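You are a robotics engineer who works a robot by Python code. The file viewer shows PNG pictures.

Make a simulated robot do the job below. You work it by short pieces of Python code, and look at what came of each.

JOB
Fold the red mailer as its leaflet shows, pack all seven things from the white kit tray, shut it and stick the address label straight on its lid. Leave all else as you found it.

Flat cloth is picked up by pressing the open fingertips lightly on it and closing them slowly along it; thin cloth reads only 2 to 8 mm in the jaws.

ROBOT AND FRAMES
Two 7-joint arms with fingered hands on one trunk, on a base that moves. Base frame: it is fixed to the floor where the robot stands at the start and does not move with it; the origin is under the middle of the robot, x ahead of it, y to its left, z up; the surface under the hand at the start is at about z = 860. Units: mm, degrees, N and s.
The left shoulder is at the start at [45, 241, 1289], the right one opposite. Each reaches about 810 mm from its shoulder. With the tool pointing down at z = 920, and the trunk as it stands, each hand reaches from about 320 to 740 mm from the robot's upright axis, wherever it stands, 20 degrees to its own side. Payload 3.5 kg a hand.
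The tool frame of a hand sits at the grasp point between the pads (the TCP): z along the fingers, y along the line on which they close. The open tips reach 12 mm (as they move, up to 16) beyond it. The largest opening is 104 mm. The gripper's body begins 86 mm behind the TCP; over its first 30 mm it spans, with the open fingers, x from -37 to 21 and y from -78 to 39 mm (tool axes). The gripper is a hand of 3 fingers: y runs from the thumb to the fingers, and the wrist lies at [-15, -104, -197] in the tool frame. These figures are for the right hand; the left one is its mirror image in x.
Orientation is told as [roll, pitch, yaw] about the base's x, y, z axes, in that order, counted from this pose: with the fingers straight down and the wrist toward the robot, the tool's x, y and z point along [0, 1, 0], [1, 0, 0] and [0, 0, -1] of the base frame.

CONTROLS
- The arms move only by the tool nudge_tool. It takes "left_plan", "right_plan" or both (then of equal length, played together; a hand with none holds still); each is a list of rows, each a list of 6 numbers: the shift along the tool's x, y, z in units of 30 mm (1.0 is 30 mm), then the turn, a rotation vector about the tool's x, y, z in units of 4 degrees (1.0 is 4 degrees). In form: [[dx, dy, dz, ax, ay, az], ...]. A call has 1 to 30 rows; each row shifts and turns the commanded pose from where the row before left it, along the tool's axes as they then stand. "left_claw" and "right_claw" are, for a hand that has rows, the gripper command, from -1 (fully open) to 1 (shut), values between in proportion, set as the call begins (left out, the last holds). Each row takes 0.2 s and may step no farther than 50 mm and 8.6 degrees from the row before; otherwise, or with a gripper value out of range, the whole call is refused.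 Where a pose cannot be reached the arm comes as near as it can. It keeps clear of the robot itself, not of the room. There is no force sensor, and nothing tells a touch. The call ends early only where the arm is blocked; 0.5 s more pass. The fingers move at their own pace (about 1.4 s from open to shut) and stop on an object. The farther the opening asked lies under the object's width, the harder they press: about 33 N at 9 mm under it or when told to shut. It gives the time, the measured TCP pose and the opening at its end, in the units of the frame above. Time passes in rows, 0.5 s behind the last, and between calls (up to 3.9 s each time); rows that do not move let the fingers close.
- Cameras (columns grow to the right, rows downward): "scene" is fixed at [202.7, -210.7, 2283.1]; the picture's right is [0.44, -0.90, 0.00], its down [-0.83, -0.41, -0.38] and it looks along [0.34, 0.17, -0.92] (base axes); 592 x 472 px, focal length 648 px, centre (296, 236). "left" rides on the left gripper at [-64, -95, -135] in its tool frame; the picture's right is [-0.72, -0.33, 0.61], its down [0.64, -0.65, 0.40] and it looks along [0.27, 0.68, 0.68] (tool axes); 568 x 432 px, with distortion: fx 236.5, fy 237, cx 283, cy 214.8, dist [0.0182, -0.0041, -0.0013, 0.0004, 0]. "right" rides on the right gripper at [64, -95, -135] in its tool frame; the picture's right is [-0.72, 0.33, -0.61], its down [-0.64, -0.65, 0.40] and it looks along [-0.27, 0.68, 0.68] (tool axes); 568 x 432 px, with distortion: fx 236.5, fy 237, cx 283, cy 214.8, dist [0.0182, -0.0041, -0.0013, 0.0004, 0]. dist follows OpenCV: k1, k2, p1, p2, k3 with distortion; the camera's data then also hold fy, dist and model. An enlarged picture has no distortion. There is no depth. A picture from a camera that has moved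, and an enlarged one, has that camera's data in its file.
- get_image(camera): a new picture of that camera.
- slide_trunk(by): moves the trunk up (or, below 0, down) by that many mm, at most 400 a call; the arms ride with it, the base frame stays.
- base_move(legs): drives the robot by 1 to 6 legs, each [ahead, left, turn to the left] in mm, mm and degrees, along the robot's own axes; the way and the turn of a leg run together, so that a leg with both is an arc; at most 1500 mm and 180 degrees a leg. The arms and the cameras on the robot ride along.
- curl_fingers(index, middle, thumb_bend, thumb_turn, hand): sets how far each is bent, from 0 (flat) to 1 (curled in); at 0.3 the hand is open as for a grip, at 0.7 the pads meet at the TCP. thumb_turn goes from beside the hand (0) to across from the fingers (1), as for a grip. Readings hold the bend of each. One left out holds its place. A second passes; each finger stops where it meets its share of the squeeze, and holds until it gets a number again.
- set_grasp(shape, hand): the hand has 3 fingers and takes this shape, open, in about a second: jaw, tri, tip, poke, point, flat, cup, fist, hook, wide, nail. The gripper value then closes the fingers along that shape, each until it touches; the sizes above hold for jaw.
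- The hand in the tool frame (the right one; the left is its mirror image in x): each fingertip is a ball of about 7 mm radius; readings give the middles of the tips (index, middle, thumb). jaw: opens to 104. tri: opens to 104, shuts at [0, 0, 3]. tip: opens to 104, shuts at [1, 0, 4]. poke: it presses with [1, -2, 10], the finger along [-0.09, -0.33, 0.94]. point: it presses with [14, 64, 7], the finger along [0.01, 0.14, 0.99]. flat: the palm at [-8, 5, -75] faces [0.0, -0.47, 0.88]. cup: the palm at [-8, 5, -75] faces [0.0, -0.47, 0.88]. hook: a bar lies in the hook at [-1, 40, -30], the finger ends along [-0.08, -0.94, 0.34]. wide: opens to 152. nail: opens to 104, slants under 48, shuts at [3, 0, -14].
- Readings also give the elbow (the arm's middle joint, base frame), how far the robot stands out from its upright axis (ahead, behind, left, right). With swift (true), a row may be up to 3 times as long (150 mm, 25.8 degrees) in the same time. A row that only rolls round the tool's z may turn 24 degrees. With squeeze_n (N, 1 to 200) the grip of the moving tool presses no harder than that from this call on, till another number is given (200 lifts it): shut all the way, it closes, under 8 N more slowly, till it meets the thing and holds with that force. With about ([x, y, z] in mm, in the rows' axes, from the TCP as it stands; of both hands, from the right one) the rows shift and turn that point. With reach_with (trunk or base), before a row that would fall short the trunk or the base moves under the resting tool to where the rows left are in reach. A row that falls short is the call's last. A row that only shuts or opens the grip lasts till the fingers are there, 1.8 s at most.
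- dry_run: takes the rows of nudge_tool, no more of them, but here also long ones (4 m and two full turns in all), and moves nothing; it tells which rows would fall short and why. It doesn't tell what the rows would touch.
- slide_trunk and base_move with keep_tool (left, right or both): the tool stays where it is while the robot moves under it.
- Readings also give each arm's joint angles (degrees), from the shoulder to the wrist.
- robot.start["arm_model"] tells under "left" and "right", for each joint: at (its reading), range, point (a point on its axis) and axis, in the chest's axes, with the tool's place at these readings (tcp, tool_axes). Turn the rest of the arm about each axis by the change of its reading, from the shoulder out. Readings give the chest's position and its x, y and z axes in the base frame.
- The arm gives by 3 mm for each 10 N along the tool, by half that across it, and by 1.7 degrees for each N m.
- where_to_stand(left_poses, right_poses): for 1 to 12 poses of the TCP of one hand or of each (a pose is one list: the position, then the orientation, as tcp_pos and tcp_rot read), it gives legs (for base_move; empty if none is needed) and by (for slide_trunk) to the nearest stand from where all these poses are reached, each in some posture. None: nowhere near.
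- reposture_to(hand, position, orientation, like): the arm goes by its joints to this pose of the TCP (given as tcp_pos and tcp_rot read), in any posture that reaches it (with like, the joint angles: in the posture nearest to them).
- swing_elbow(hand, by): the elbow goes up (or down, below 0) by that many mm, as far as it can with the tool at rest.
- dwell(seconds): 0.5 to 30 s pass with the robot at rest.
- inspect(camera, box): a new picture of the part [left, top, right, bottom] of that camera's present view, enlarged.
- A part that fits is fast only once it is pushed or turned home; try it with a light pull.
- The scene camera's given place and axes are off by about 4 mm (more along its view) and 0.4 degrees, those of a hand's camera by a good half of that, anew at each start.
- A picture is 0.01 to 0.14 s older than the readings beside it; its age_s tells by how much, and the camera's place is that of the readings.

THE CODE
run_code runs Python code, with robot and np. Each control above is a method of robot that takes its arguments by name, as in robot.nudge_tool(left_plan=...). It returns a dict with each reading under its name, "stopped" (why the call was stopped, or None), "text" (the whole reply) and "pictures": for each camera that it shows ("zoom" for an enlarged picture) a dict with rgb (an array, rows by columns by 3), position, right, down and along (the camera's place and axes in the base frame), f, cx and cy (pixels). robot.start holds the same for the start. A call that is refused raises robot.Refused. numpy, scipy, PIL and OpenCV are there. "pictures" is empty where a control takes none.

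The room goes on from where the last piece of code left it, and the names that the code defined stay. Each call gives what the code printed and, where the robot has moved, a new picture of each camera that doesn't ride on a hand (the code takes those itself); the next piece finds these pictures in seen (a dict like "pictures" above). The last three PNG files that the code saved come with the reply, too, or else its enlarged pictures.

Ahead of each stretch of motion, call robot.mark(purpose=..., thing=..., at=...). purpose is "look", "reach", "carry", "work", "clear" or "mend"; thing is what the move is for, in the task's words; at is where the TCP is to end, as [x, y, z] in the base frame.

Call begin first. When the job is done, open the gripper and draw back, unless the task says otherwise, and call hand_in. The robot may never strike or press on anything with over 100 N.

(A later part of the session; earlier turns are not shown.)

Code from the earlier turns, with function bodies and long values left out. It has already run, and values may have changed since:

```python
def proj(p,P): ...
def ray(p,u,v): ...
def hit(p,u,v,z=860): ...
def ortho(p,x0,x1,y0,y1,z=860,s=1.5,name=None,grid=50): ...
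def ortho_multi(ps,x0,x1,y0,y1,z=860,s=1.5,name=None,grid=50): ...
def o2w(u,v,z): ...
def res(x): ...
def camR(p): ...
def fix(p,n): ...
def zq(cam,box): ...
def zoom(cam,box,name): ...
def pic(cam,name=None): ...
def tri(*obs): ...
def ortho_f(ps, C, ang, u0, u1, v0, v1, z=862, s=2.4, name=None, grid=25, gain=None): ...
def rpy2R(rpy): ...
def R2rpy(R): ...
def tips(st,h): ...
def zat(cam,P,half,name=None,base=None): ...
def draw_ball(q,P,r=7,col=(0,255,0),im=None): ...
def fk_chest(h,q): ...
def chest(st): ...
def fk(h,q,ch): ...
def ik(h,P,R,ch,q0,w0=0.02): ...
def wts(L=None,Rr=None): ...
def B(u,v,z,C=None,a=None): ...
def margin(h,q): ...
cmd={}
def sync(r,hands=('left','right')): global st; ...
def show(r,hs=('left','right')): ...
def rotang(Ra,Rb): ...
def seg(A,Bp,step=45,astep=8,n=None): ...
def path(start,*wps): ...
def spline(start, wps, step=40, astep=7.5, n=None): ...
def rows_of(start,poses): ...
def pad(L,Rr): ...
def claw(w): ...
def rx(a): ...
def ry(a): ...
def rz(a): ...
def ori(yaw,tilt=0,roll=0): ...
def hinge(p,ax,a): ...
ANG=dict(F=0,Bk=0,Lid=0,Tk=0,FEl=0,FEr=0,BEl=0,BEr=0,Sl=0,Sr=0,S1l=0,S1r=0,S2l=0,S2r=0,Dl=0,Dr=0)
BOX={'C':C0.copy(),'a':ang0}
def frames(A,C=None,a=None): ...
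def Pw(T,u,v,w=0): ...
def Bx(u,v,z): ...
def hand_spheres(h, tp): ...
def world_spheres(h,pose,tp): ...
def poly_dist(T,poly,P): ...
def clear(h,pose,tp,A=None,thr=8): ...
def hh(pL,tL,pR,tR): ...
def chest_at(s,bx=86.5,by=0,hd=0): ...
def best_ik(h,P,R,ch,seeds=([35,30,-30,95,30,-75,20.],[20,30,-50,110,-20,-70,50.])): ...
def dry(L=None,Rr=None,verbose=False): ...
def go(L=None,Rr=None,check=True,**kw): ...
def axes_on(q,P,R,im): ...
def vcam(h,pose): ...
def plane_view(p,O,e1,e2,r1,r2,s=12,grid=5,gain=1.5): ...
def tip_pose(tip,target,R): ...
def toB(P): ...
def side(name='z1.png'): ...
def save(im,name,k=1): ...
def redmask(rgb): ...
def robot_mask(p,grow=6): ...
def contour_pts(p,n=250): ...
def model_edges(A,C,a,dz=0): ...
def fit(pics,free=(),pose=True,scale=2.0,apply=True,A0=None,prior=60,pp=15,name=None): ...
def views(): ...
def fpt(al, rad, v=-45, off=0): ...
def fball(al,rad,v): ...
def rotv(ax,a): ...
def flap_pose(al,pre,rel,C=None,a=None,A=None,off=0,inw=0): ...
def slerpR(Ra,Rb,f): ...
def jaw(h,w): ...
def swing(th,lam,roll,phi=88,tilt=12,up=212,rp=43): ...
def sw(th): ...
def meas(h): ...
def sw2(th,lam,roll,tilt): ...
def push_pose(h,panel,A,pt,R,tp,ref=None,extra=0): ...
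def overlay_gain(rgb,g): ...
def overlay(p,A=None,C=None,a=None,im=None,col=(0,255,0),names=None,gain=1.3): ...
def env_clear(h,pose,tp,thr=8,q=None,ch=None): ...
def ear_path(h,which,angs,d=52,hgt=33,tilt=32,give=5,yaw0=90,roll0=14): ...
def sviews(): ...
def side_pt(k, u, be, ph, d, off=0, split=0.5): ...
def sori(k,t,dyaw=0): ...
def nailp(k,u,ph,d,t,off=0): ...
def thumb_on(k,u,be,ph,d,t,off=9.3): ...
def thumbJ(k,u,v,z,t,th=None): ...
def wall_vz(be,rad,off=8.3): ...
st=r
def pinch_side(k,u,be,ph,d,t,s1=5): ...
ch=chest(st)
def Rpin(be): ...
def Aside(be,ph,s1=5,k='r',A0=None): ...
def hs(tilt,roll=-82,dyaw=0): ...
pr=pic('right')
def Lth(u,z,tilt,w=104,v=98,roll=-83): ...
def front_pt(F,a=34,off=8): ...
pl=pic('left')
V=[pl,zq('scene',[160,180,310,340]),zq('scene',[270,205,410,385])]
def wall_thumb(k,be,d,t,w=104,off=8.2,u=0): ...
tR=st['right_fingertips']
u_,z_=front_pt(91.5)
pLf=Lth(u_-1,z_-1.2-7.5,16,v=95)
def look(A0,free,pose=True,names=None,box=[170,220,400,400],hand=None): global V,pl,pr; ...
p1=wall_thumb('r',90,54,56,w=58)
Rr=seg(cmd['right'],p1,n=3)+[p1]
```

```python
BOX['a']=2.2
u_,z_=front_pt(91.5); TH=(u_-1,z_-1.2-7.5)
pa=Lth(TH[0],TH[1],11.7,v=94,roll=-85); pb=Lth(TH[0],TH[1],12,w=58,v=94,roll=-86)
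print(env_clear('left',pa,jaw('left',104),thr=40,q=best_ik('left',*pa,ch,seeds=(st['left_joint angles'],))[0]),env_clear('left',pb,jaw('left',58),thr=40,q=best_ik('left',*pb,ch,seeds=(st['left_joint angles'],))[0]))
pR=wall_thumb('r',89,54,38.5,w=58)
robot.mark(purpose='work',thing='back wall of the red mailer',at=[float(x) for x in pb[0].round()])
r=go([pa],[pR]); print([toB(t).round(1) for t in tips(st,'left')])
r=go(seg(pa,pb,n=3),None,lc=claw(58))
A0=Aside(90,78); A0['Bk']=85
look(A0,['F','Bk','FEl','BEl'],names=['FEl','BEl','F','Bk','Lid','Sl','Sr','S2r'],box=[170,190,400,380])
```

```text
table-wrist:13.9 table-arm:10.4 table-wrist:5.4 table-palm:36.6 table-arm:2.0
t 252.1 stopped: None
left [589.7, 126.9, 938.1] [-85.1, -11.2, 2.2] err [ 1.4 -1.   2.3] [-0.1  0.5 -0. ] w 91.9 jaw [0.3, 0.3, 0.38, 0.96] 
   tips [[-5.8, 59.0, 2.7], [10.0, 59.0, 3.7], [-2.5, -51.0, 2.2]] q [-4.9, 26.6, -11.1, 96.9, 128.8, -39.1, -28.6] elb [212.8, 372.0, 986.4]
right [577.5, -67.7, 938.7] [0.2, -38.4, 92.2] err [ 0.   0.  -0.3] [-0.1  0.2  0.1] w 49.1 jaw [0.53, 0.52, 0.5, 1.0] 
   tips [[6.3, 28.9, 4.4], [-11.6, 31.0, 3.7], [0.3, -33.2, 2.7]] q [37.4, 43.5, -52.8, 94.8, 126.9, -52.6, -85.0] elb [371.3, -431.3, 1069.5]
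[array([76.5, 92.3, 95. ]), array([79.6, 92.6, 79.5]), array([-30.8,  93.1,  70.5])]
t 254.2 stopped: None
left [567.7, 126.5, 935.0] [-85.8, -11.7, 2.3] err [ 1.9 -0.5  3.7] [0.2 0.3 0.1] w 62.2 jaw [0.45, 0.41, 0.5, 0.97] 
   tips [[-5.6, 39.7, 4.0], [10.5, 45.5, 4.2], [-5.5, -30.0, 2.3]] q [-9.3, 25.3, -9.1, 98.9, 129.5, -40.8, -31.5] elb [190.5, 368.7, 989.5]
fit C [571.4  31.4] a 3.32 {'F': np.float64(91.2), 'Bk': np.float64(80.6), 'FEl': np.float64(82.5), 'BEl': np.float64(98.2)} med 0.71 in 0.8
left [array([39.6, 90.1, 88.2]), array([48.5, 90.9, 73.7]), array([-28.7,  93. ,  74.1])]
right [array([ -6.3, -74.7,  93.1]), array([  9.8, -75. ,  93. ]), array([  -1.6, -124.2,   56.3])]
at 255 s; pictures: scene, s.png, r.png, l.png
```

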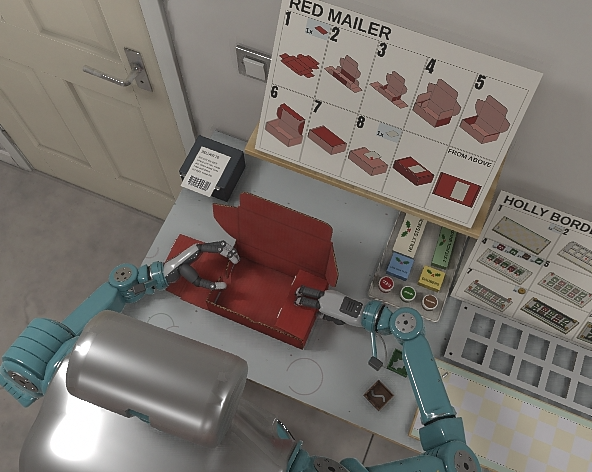

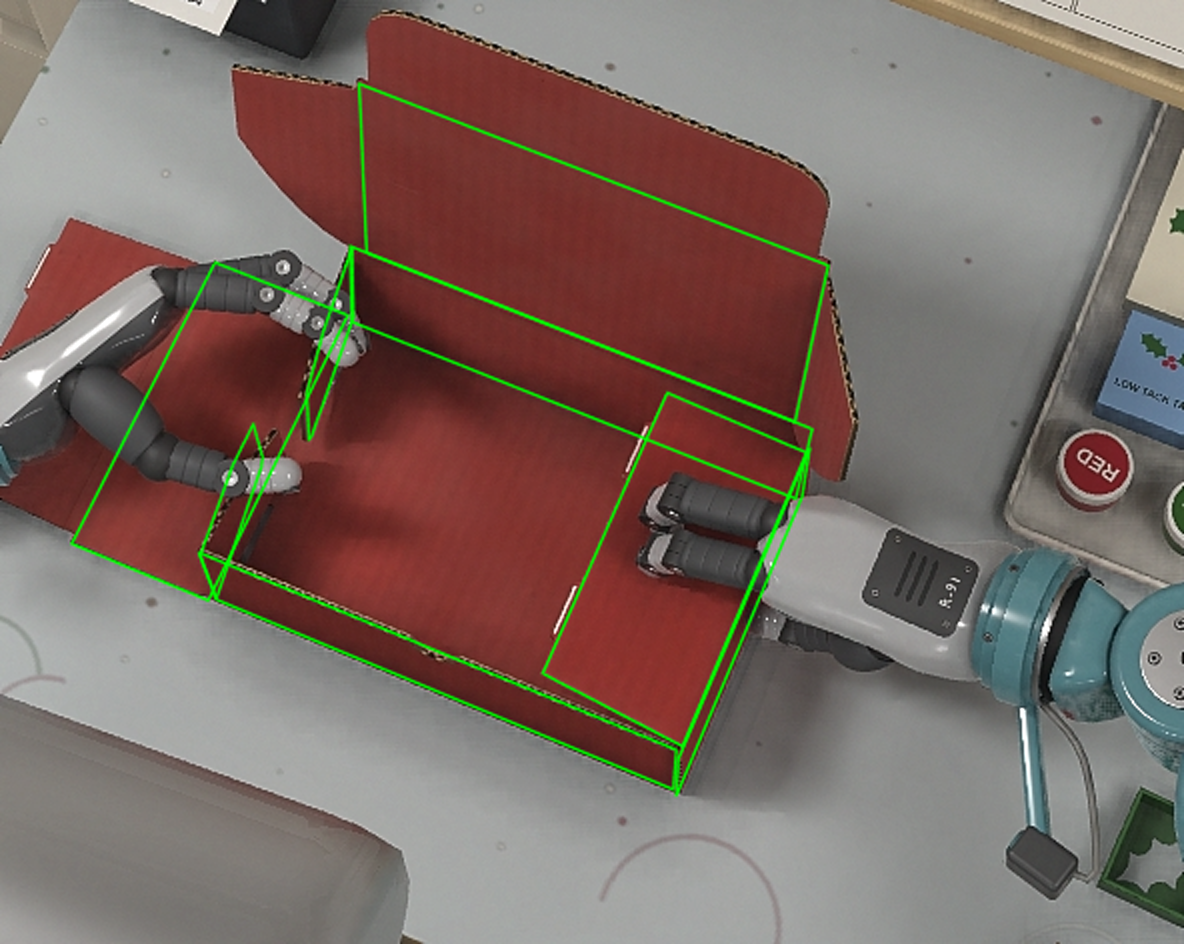

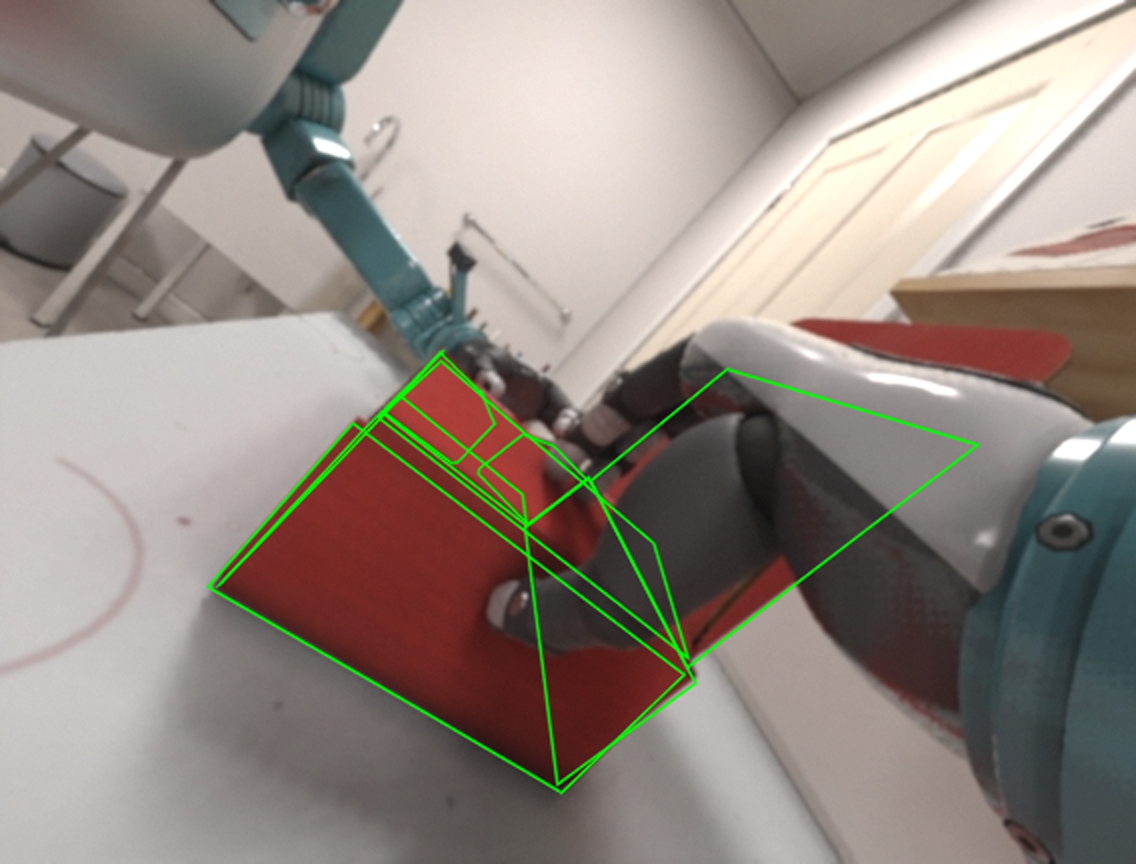

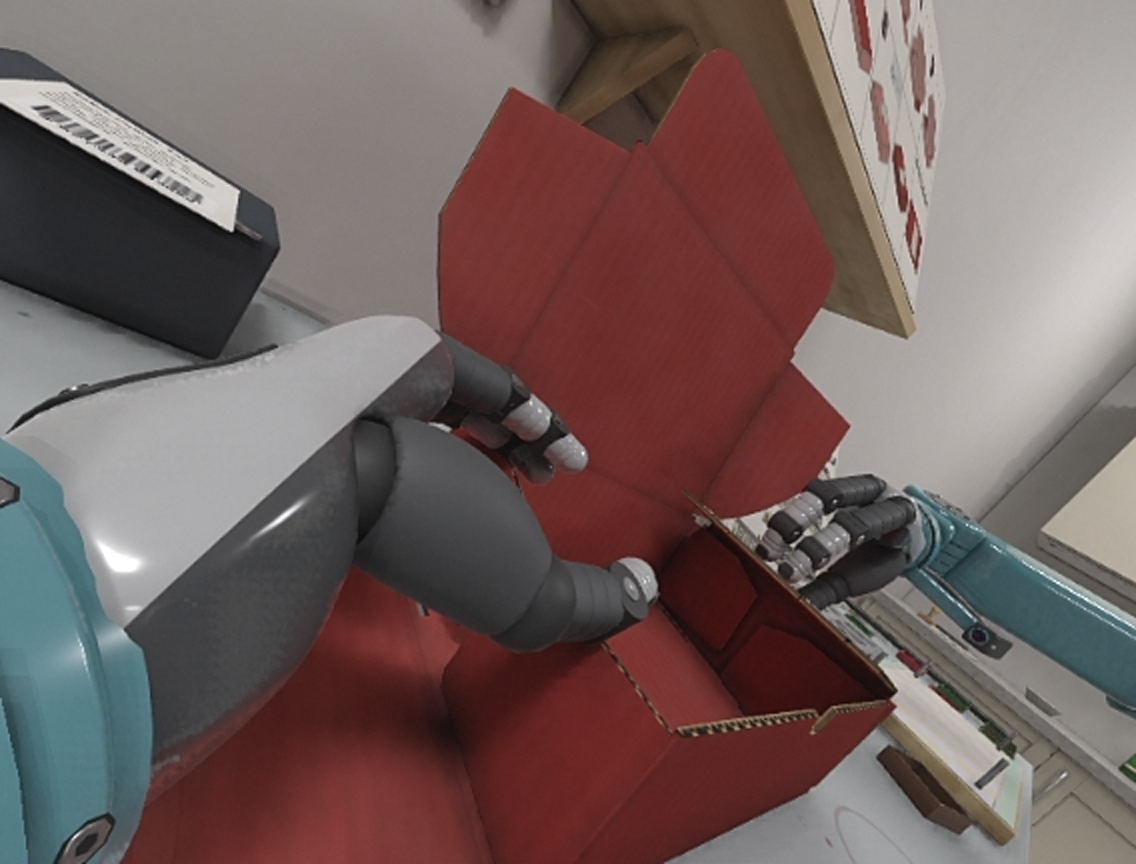

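```python
pc=Lth(TH[0]+2,TH[1]+1,11,w=46,v=93,roll=-84)
Rr=[wall_thumb('r',90,d,t,w=50) for d,t in ((54,34),(54,28),(53,21),(52,14),(51,8))]
for p in Rr: print([toB(p[0]+p[1]@np.array(x)).round(0) for x in jaw('right',50)[1:]])
robot.mark(purpose='work',thing='right inner panel of the red mailer',at=[float(x) for x in Rr[-1][0].round()])
r=go(seg(cmd['left'],pc,n=2),Rr,lc=claw(46),rc=claw(50))
A0=Aside(90,112,s1=25); A0['Bk']=86
look(A0,['F','Bk','FEl','BEl'],names=['F','Bk','Sr','S1r','S2r'],box=[250,260,390,372])
q=zat('left',Bx(0,-105,45),70,base=pl); save(q['rgb'],'l.png',2)
```

```text
[array([ 11., -70.,  89.]), array([  -0., -124.,   54.])]
[array([ 11., -67.,  84.]), array([   0., -124.,   54.])]
[array([ 11., -64.,  75.]), array([  -0., -124.,   53.])]
[array([ 11., -62.,  67.]), array([   0., -124.,   52.])]
[array([ 11., -61.,  59.]), array([  -0., -124.,   51.])]
t 256.2 stopped: None
left [559.5, 127.8, 935.5] [-84.2, -11.1, 3.5] err [1.7 1.5 4.9] [-0.2 -0.1  0.1] w 41.9 jaw [0.53, 0.51, 0.56, 0.98] 
   tips [[-6.3, 29.6, 4.1], [10.3, 31.9, 4.2], [-4.8, -23.5, 1.9]] q [-11.8, 26.2, -9.0, 102.5, 128.0, -37.4, -30.4] elb [179.6, 369.9, 990.2]
right [575.9, -61.9, 919.7] [0.0, -8.1, 93.4] err [-0.9 -0.6  1. ] [0.1 0.  0.1] w 50.2 jaw [0.51, 0.5, 0.51, 1.0] 
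   tips [[6.4, 31.9, 4.8], [-10.4, 32.5, 4.3], [0.2, -33.2, 2.1]] q [59.9, 41.5, -74.7, 104.2, 92.7, -51.8, -44.6] elb [436.7, -420.4, 1126.0]
fit C [571.   30.9] a 3.54 {'F': np.float64(89.7), 'Bk': np.float64(83.7), 'FEl': np.float64(92.8), 'BEl': np.float64(92.9)} med 0.48 in 0.8
left [array([22.5, 92.7, 86.9]), array([27.9, 94.3, 71.2]), array([-29.4,  95.1,  75.5])]
right [array([ -7.1, -60.7,  59.4]), array([  9.7, -60.2,  60. ]), array([  -1.1, -125.5,   52.9])]
at 256 s; pictures: scene, s.png, r.png, l.png
```

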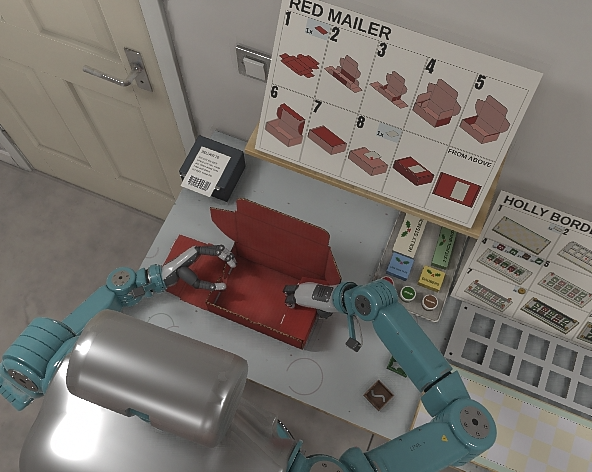

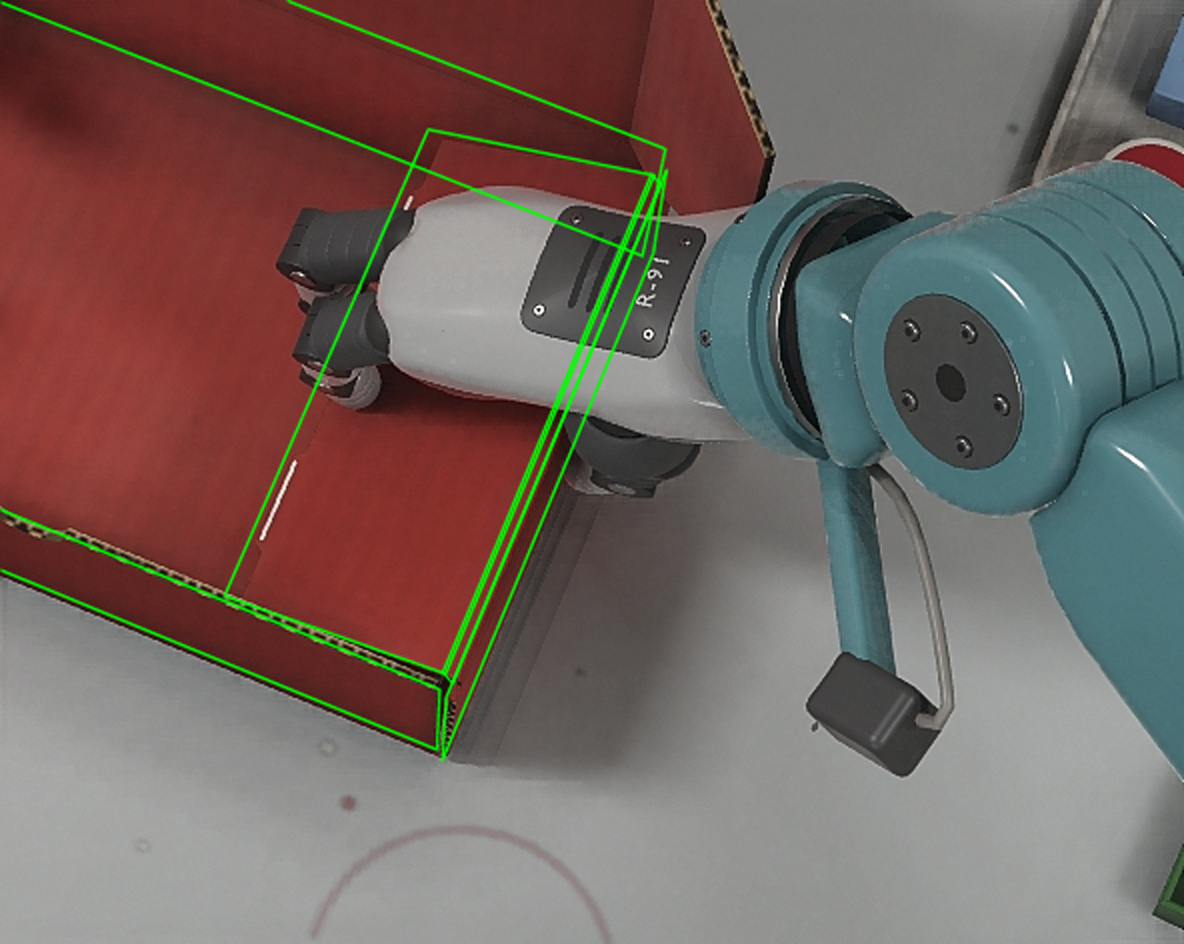

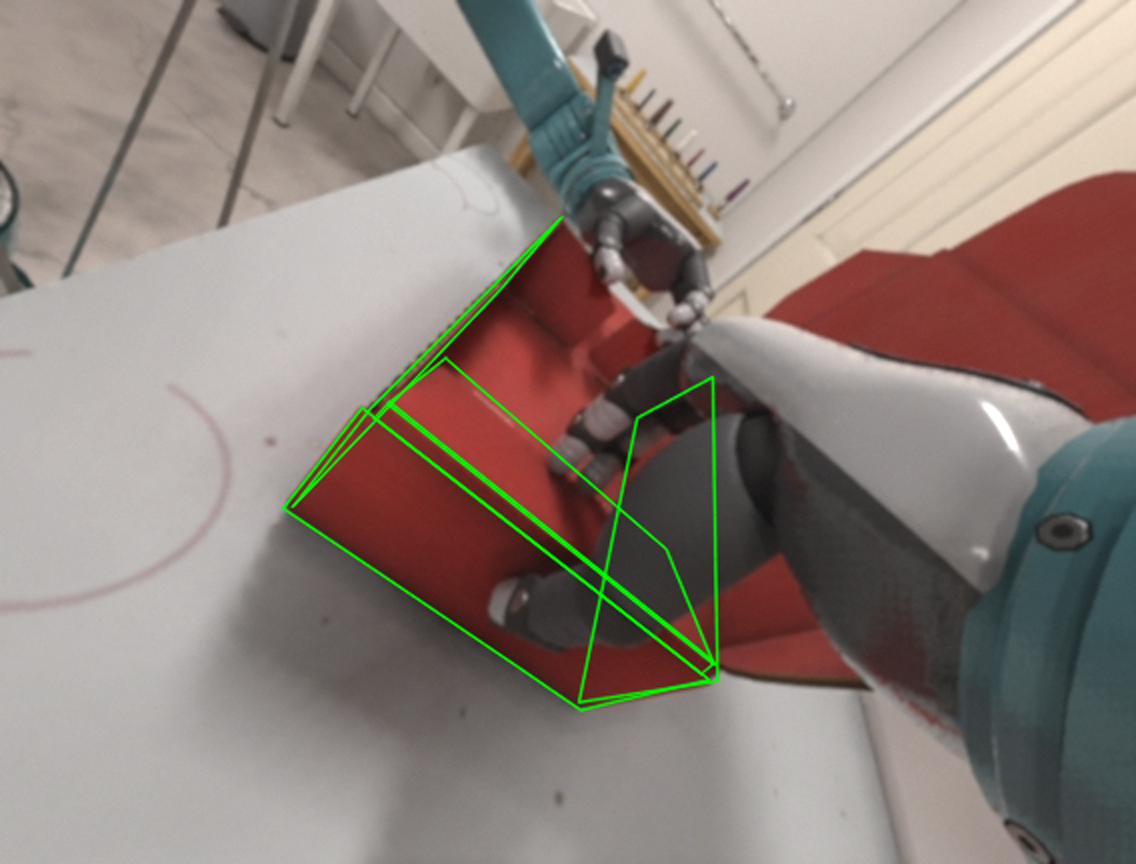

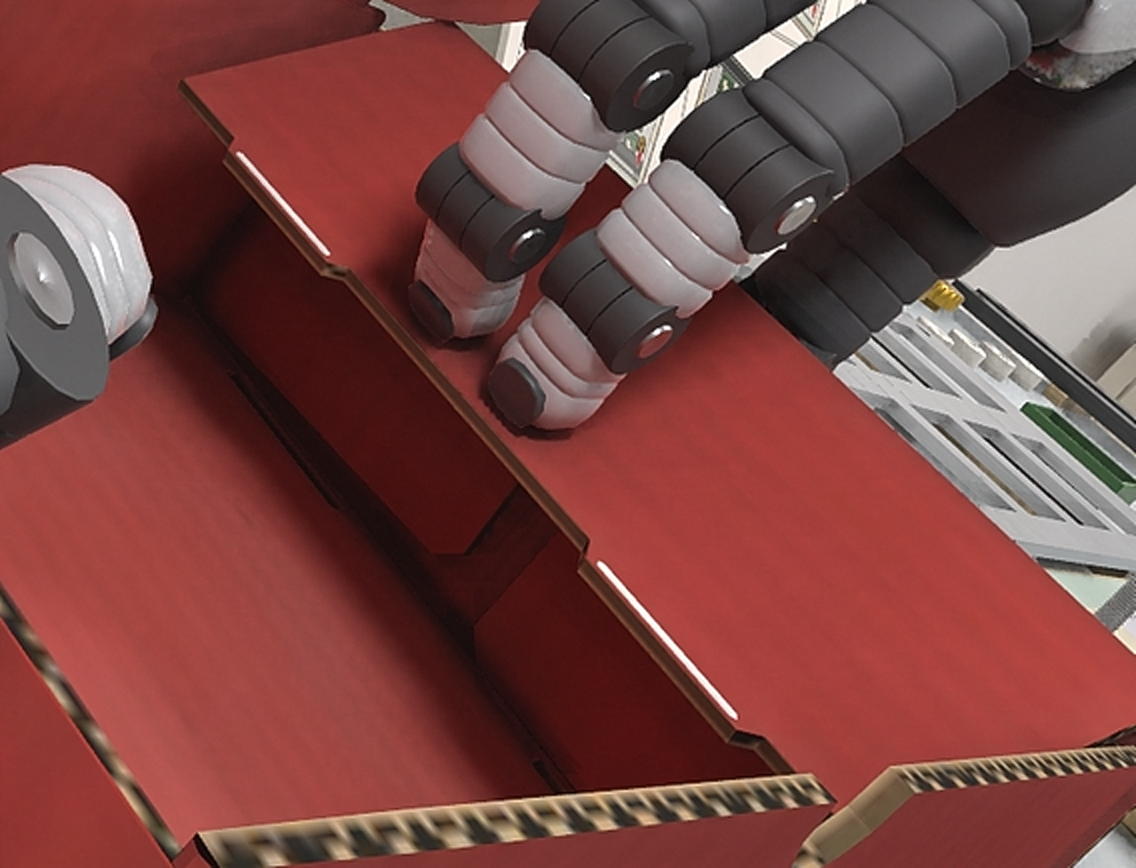

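```python
p2=wall_thumb('r',90.5,36,0,w=24)
Rr=seg(cmd['right'],p2,n=2)
print([toB(p2[0]+p2[1]@np.array(x)).round(0) for x in jaw('right',24)[1:]])
r=go(None,Rr,rc=claw(24),squeeze_n=20)
A0=Aside(90,152,s1=45)
look(A0,['F','Bk','FEl','BEl'],names=['F','Bk','Sr','S1r','S2r'],box=[250,260,390,372])
q=zat('left',Bx(0,-105,40),60,base=pl); save(q['rgb'],'l.png',2)
q=zat('right',Bx(-70,-113,65),45,base=pr); save(q['rgb'],'r.png',2)
```

```text
[array([ 11., -86.,  35.]), array([   0., -124.,   36.])]
t 257.1 stopped: None
right [577.0, -71.9, 899.7] [0.2, 0.1, 93.5] err [-0.4  1.9  0.3] [-0.1  0.2 -0. ] w 41.9 jaw [0.55, 0.54, 0.55, 1.0] 
   tips [[5.6, 26.6, 3.7], [-10.9, 29.0, 3.9], [0.2, -24.0, 1.9]] q [62.1, 39.5, -78.3, 103.4, 85.7, -55.6, -38.7] elb [448.7, -409.1, 1129.7]
fit C [570.6  30.2] a 3.81 {'F': np.float64(89.8), 'Bk': np.float64(84.2), 'FEl': np.float64(90.4), 'BEl': np.float64(92.2)} med 0.49 in 0.8
left [array([23.3, 93.7, 86.9]), array([28.8, 95.2, 71.1]), array([-30. ,  95.1,  75.8])]
right [array([ -5.9, -75.6,  36. ]), array([ 10.6, -73.3,  35.7]), array([  -0.7, -126.3,   37.8])]
at 258 s; pictures: scene, s.png, l.png, r.png
```

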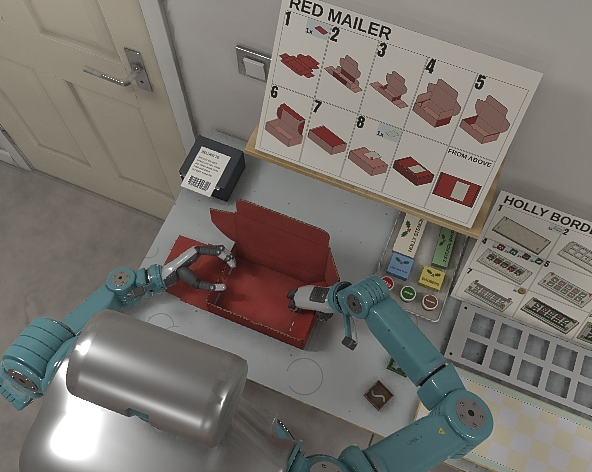

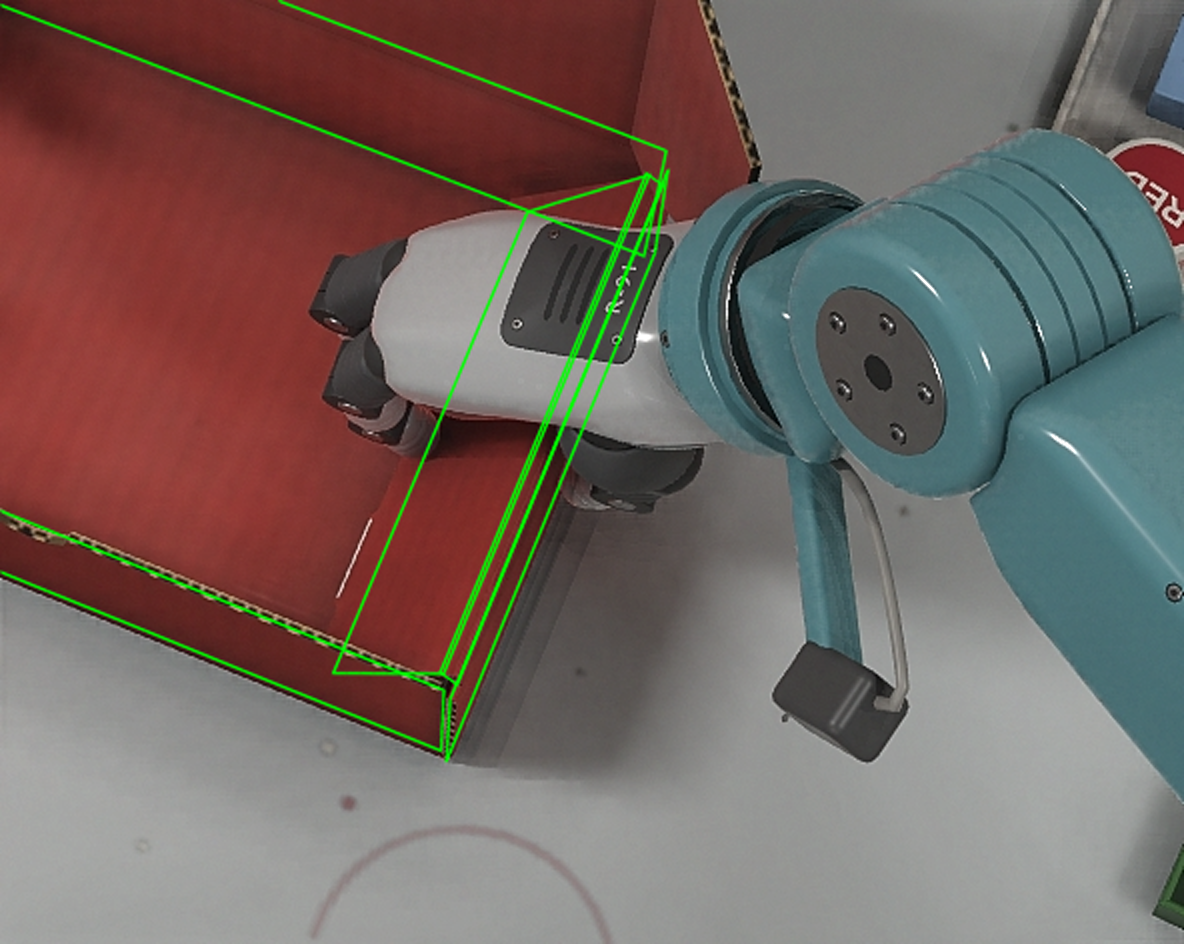

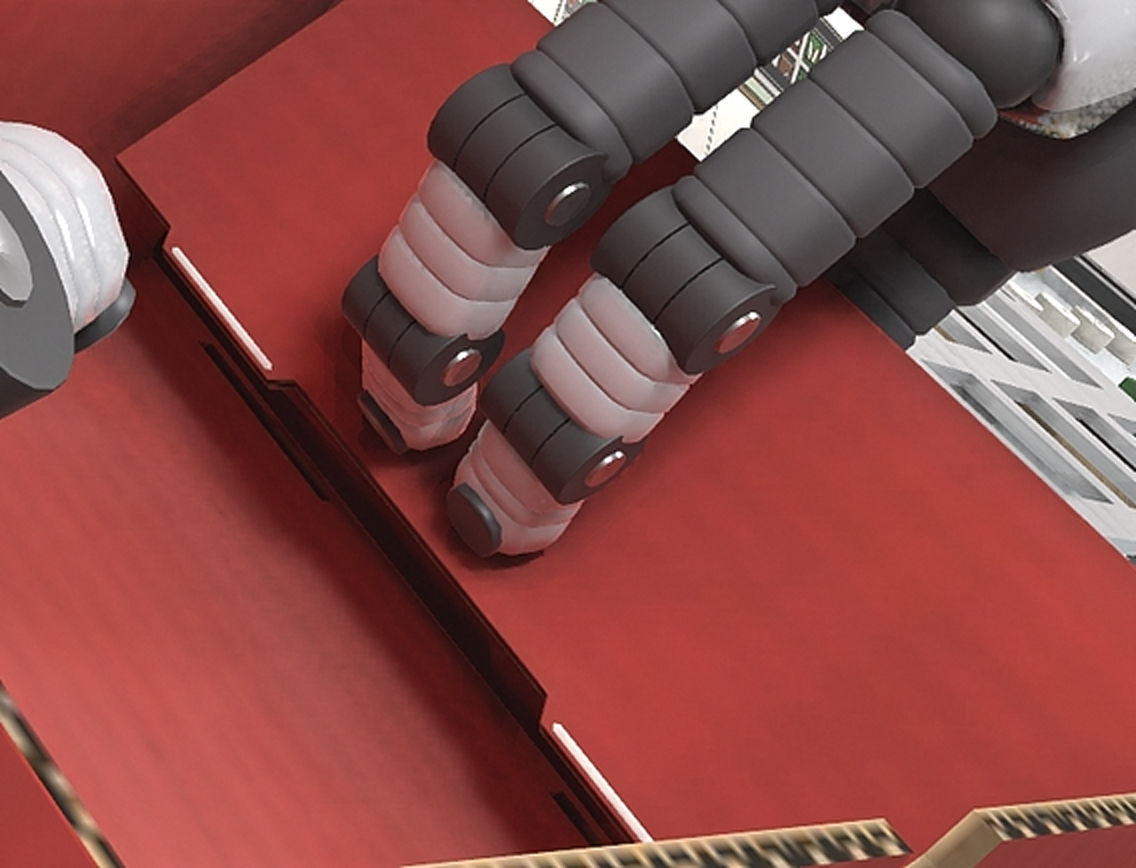

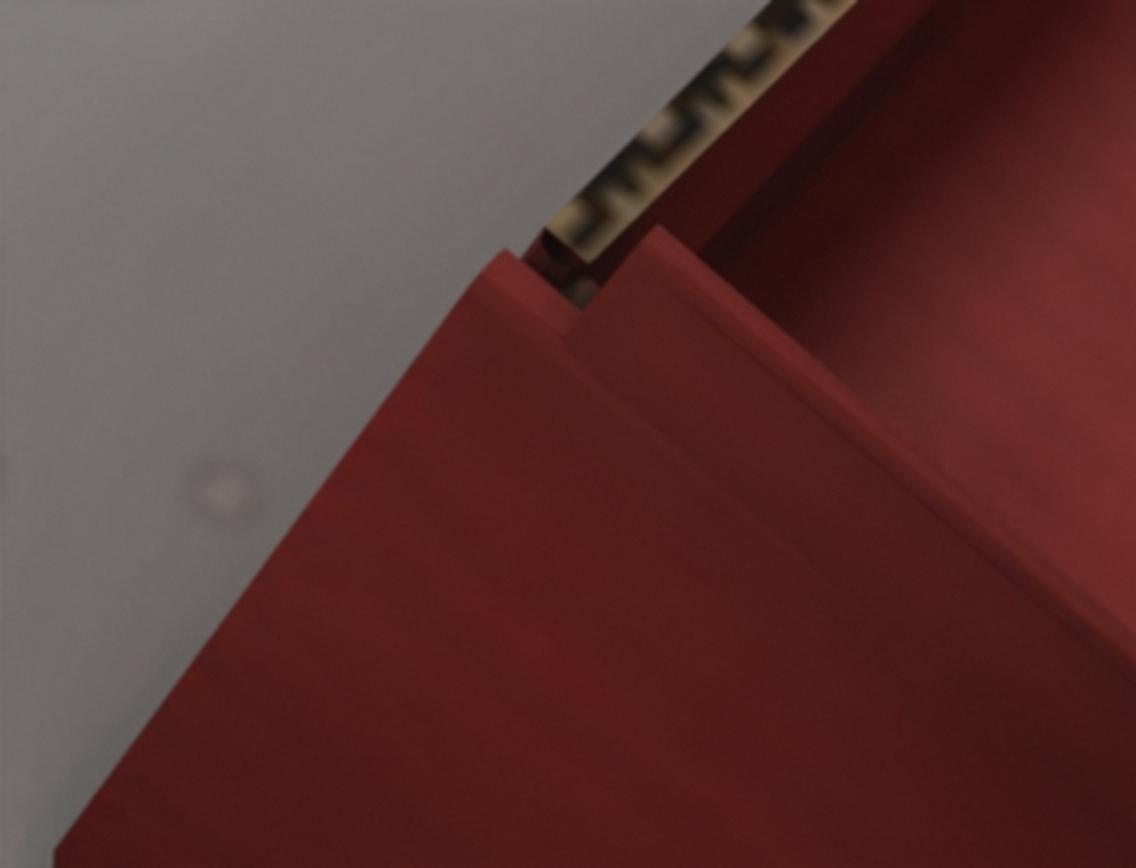

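```python
show(st)
def hitB(p,u,v,axis,val):
    o=toB(p['position']); d=rz(BOX['a']).T@ray(p,u,v); t=(val-o[axis])/d[axis]; return o+t*d
ql=zat('left',Bx(0,-105,40),60,base=pl); qr=zat('right',Bx(-70,-113,65),45,base=pr)
print('panel back corner',hitB(ql,118/2,158/2,0,68.6).round(1))
print('wall top front corner',hitB(qr,500/2,252/2,0,-75.7).round(1),'strip low',hitB(qr,570/2,335/2,0,-71.5).round(1),'strip top',hitB(qr,657/2,226/2,0,-71.5).round(1),'wall bottom',hitB(qr,55/2,850/2,0,-75.7).round(1),'Ftop',hitB(qr,545/2,232/2,0,-75.4).round(1))
qs=zq('scene',[290,320,340,360]); save(qs['rgb'],'s.png',2)
ims=[]
for s1,ph in ((10,143),(30,143)):
    ims.append(overlay(qr,Aside(89,ph,s1),names=['Sr','S1r','S2r','F']))
save(np.hstack(ims),'r.png',1.2)
save(overlay(ql,Aside(89,143,10),names=['Sr','S1r','S2r','F','base']),'l.png',2)
```

```text
t 257.1 stopped: None
left [559.5, 128.2, 935.5] [-84.2, -11.0, 3.5] err [1.7 1.9 4.9] [-0.2 -0.   0.1] w 41.1 jaw [0.53, 0.51, 0.57, 0.98] 
   tips [[-6.3, 29.6, 4.1], [10.3, 31.9, 4.2], [-5.5, -24.9, 3.1]] q [-11.8, 26.3, -9.1, 102.6, 127.9, -37.2, -30.3] elb [179.6, 369.9, 990.2]
right [577.0, -71.9, 899.7] [0.2, 0.1, 93.5] err [-0.4  1.9  0.3] [-0.1  0.2 -0. ] w 41.9 jaw [0.55, 0.54, 0.55, 1.0] 
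   tips [[5.6, 26.6, 3.7], [-10.9, 29.0, 3.9], [0.2, -24.0, 1.9]] q [62.1, 39.5, -78.3, 103.4, 85.7, -55.6, -38.7] elb [448.7, -409.1, 1129.7]
panel back corner [ 68.6 -83.8  21.4]
wall top front corner [ -75.7 -125.7   87.4] strip low [ -71.5 -133.8   96.2] strip top [ -71.5 -134.1  103.4] wall bottom [ -75.7 -125.4   29.9] Ftop [ -75.4 -120.7   84. ]
at 258 s; pictures: s.png, r.png, l.png
```

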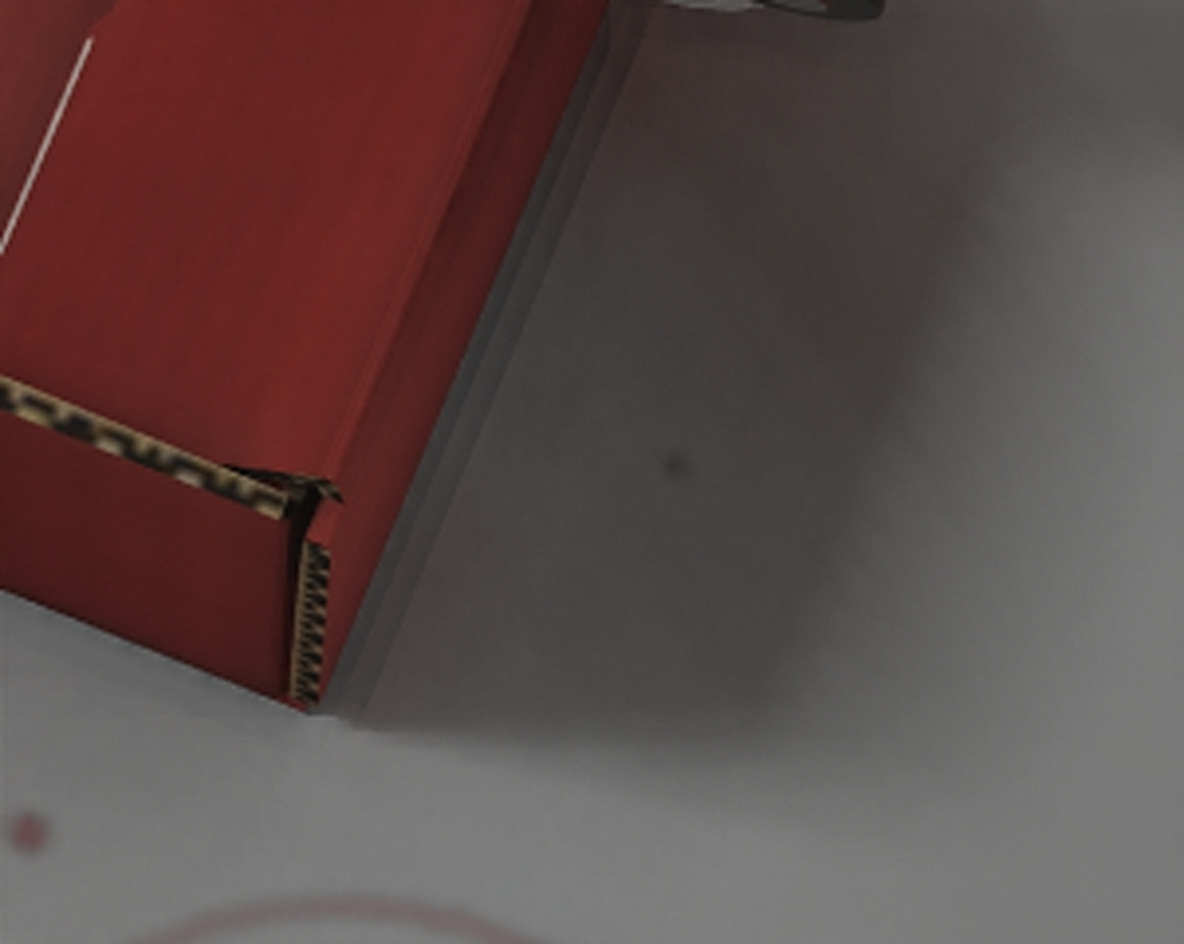

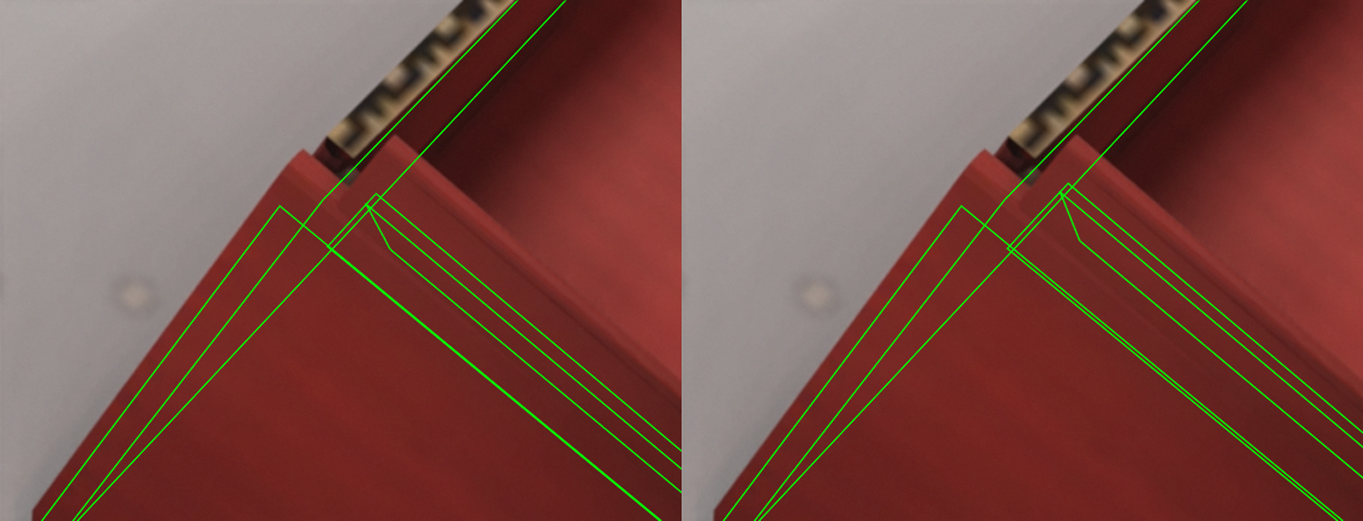

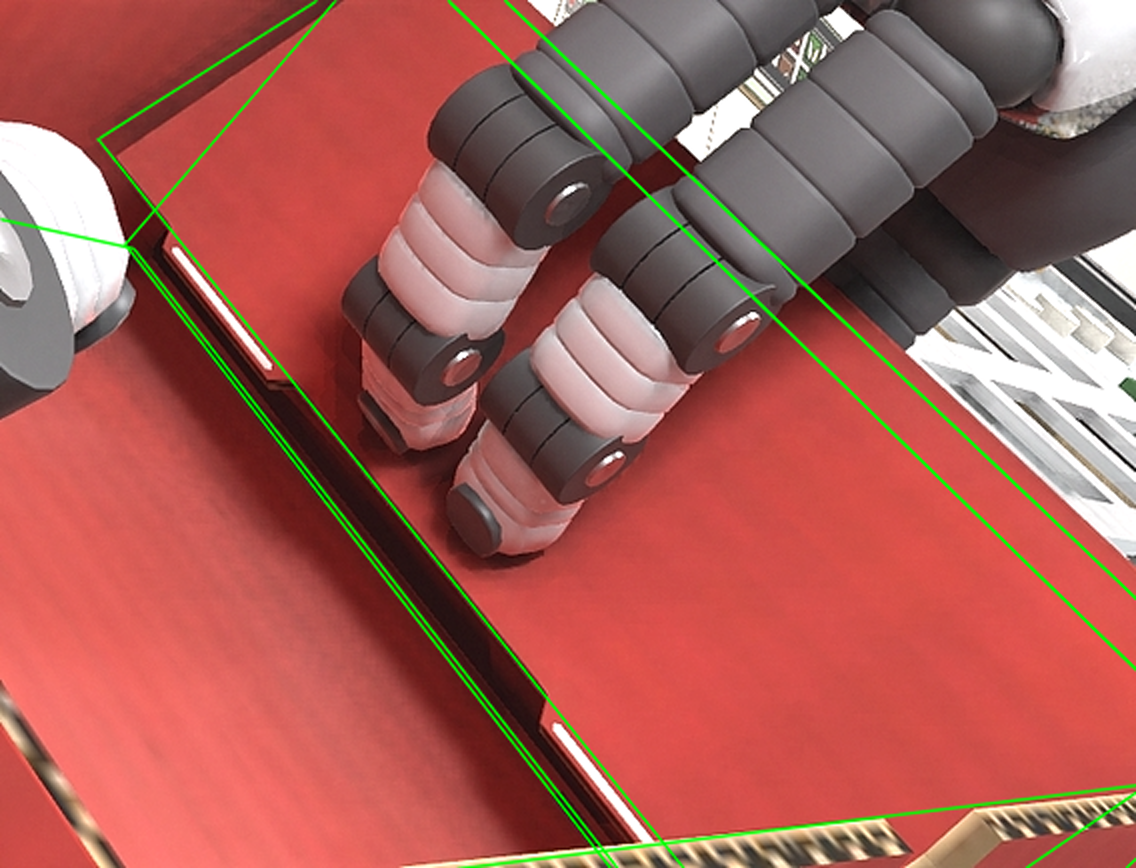

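```python
p3=(Bx(0,-107,33),sori('r',0))
print(toB(cmd['right'][0]))
r=go(None,seg(cmd['right'],p3,n=4),rc=1,squeeze_n=200)
A0=Aside(90,165,s1=45)
look(A0,['F','Bk','FEl','BEl'],names=['F','Bk','Sr','S1r','S2r'],box=[250,260,390,372])
q=zat('left',Bx(0,-105,40),60,base=pl); save(q['rgb'],'l.png',2)
q=zat('right',Bx(-70,-113,65),45,base=pr); save(q['rgb'],'r.png',2)
```

```text
[  -0.09 -104.16   39.37]
t 259.0 stopped: None
right [577.0, -75.5, 894.5] [0.0, 0.1, 93.9] err [-0.7  1.1  1.5] [-0.1 -0.   0.1] w 28.5 jaw [0.59, 0.59, 0.6, 1.0] 
   tips [[6.4, 20.8, 4.7], [-11.5, 22.2, 3.3], [1.5, -17.4, 2.6]] q [61.6, 39.6, -78.3, 102.7, 86.1, -55.4, -40.4] elb [444.8, -412.4, 1126.5]
fit C [570.1  29.7] a 4.1 {'F': np.float64(90.3), 'Bk': np.float64(84.0), 'FEl': np.float64(90.7), 'BEl': np.float64(92.4)} med 0.56 in 0.78
left [array([24.5, 92.4, 85.8]), array([29.9, 94. , 70.1]), array([-30. ,  94.7,  74.1])]
right [array([ -6.9, -84.7,  29.8]), array([ 11. , -83.3,  31.2]), array([  -2.2, -122.9,   31.9])]
at 259 s; pictures: scene, s.png, l.png, r.png
```

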